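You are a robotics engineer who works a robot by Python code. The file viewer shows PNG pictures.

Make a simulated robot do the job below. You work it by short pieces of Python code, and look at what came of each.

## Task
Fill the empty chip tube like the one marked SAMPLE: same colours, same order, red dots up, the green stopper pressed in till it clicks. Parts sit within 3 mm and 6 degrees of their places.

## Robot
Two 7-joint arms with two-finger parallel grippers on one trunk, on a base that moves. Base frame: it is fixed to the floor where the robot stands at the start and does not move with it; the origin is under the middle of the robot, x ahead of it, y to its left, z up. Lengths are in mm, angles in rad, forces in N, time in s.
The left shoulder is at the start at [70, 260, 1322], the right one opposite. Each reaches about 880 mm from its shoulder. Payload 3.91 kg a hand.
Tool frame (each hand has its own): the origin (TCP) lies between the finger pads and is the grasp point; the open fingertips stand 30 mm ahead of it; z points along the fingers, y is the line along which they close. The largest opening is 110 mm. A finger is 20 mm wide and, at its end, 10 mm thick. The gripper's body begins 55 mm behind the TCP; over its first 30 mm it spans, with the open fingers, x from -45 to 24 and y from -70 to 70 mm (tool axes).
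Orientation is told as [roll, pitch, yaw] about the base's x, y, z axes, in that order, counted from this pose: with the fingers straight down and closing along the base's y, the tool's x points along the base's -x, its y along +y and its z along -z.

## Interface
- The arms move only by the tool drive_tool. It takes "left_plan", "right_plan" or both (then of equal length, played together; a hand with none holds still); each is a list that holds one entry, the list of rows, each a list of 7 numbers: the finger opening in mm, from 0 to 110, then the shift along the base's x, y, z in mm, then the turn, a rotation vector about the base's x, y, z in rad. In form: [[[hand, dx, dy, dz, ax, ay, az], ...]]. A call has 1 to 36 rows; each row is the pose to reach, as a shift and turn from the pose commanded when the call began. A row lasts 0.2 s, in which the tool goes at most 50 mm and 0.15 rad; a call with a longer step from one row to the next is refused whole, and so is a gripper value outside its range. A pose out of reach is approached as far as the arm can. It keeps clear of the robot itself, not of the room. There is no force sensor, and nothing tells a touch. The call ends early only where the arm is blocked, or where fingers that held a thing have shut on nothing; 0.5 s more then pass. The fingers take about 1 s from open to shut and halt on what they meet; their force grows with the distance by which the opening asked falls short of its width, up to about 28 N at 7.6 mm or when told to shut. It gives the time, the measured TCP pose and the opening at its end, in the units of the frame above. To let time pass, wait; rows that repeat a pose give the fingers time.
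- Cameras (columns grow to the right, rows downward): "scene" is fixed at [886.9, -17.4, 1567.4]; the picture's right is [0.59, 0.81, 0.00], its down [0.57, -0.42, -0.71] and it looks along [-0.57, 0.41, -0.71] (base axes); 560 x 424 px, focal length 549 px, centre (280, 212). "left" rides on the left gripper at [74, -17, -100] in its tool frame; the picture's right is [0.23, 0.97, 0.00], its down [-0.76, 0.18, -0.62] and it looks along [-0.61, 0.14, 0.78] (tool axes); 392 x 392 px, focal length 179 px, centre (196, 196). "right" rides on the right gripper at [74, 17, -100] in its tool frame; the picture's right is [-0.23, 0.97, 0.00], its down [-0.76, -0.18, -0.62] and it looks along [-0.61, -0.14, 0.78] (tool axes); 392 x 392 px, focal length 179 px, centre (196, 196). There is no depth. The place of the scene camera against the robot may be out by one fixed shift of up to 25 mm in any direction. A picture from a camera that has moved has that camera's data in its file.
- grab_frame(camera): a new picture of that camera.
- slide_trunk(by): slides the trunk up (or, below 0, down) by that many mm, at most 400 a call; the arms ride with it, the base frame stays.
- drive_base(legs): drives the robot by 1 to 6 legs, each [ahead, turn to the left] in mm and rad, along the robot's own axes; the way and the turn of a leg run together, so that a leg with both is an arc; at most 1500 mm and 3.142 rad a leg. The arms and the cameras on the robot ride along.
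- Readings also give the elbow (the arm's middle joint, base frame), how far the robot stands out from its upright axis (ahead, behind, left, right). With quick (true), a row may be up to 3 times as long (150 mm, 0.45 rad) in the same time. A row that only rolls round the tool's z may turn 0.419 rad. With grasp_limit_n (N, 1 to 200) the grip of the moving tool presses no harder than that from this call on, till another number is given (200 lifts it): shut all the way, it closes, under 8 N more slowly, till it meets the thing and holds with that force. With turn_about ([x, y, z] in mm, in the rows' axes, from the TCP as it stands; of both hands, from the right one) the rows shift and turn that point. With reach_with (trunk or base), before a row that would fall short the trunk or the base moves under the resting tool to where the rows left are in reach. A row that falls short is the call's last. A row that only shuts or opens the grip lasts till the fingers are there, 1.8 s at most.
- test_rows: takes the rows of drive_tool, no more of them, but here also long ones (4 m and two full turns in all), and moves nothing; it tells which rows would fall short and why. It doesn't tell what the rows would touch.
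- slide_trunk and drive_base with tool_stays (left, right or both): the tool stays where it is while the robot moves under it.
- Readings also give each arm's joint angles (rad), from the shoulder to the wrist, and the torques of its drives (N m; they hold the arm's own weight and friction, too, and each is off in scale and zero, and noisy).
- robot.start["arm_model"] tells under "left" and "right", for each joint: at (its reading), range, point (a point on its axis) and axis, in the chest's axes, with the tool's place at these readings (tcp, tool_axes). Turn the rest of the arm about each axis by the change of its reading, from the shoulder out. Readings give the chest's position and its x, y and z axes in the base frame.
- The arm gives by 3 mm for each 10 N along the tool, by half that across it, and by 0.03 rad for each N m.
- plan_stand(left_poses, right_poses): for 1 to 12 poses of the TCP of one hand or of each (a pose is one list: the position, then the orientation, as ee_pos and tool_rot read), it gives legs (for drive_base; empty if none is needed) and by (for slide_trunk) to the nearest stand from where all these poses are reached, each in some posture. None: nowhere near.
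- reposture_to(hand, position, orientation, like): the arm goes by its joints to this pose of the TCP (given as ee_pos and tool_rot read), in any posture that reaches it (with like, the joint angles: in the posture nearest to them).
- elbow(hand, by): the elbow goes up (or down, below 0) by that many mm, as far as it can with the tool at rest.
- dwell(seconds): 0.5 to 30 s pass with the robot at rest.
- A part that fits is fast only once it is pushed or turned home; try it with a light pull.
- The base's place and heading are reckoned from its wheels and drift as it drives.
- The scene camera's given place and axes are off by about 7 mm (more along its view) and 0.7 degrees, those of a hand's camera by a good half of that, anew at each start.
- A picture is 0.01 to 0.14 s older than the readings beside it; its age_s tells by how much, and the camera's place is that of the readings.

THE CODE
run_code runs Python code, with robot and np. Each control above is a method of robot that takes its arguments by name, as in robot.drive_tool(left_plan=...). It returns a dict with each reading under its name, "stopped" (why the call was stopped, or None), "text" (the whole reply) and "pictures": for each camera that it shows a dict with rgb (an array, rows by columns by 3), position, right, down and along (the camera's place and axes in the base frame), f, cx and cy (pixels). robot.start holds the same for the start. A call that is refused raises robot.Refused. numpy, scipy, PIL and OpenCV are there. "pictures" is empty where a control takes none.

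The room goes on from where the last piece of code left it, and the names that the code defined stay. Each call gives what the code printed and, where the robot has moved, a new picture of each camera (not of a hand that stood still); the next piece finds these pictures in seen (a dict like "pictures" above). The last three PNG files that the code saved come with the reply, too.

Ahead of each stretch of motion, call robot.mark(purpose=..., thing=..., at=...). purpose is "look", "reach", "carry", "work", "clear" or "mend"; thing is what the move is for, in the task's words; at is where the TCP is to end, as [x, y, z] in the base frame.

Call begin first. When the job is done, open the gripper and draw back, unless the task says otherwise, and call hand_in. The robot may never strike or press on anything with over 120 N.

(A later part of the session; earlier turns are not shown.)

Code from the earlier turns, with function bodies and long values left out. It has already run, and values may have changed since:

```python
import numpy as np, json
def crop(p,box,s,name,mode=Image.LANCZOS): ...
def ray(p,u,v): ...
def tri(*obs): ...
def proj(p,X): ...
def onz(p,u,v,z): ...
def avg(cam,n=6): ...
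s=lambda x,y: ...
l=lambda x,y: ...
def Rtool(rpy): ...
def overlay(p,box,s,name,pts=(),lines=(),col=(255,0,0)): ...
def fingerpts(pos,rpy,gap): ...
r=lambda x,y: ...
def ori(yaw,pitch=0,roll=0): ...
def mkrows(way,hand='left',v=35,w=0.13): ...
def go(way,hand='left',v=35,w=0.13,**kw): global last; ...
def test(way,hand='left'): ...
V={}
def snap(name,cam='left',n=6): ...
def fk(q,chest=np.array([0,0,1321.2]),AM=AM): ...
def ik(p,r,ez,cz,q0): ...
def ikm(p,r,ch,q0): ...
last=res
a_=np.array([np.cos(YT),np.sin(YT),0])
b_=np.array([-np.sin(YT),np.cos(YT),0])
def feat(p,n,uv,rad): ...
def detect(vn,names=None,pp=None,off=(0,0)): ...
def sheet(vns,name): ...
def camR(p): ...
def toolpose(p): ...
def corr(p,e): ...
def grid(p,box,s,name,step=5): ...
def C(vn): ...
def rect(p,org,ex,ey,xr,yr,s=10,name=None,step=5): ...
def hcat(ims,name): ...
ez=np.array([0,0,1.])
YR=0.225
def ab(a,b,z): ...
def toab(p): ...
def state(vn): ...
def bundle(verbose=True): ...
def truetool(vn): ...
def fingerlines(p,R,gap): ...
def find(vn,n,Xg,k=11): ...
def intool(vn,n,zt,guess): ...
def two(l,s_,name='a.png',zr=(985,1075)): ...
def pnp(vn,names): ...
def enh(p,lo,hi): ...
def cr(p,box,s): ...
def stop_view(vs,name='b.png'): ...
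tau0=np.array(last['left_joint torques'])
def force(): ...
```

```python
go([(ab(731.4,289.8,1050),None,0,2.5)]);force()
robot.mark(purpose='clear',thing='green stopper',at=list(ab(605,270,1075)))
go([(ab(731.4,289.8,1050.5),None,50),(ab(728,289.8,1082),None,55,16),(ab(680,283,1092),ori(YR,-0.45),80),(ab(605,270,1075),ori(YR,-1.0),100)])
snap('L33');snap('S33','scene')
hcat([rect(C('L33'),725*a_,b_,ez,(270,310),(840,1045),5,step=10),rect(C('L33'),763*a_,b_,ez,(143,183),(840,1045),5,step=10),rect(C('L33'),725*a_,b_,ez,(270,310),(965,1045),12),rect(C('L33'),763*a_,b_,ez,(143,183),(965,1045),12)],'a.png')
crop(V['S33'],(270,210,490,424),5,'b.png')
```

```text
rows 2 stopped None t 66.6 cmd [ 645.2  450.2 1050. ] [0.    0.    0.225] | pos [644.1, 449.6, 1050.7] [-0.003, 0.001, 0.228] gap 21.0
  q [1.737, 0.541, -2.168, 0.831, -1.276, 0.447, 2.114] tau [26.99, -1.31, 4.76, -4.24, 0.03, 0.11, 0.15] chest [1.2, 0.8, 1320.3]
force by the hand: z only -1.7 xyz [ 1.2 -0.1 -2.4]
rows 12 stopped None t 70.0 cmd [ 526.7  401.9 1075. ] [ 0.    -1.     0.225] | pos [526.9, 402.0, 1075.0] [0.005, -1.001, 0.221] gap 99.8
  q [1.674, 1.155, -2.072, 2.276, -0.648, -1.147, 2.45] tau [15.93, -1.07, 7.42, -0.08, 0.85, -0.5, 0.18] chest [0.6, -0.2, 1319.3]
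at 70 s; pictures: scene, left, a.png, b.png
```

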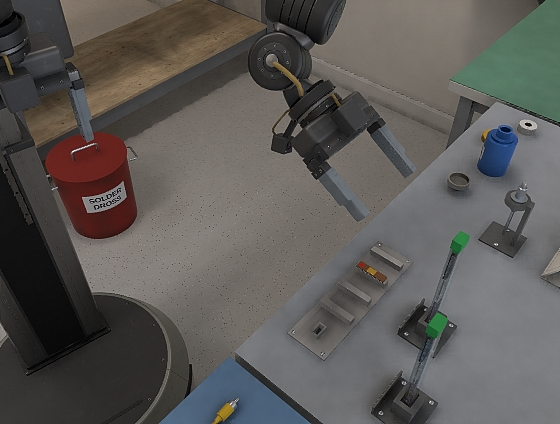

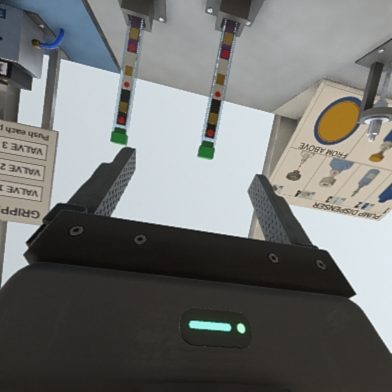

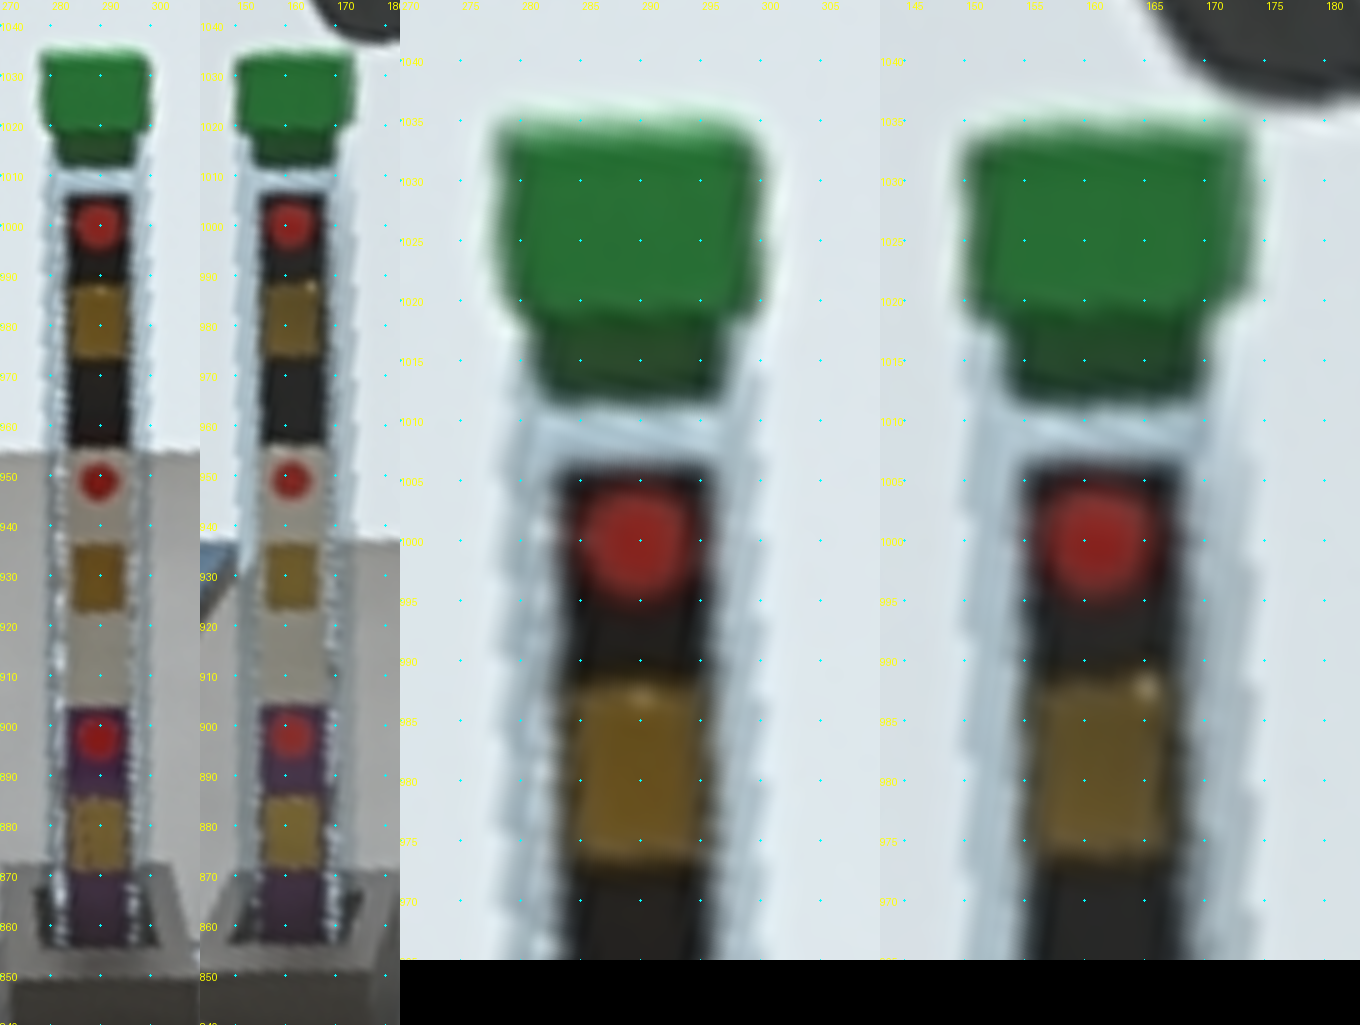

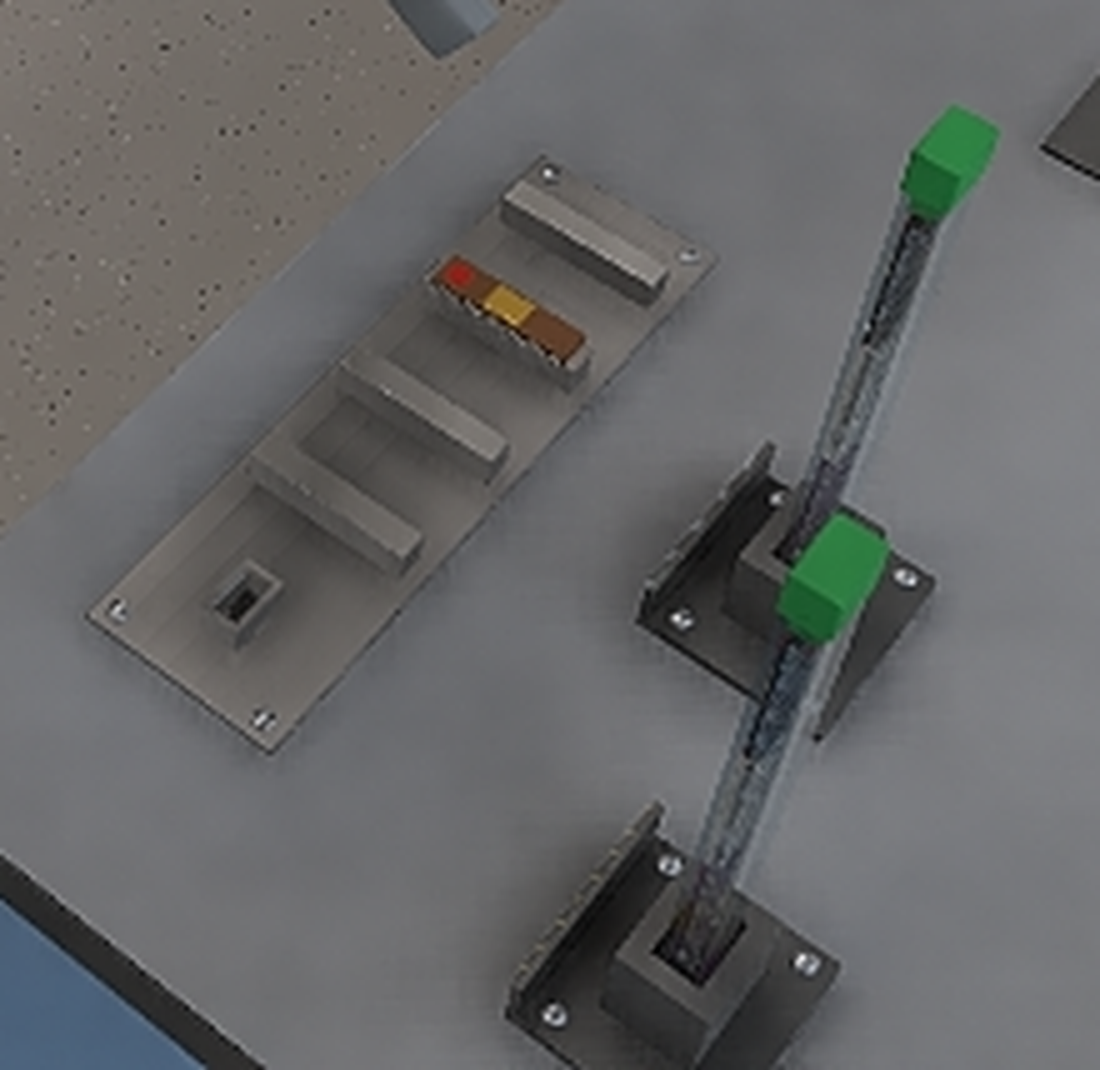

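Request:
hand_in()

```text
Handed in.
```

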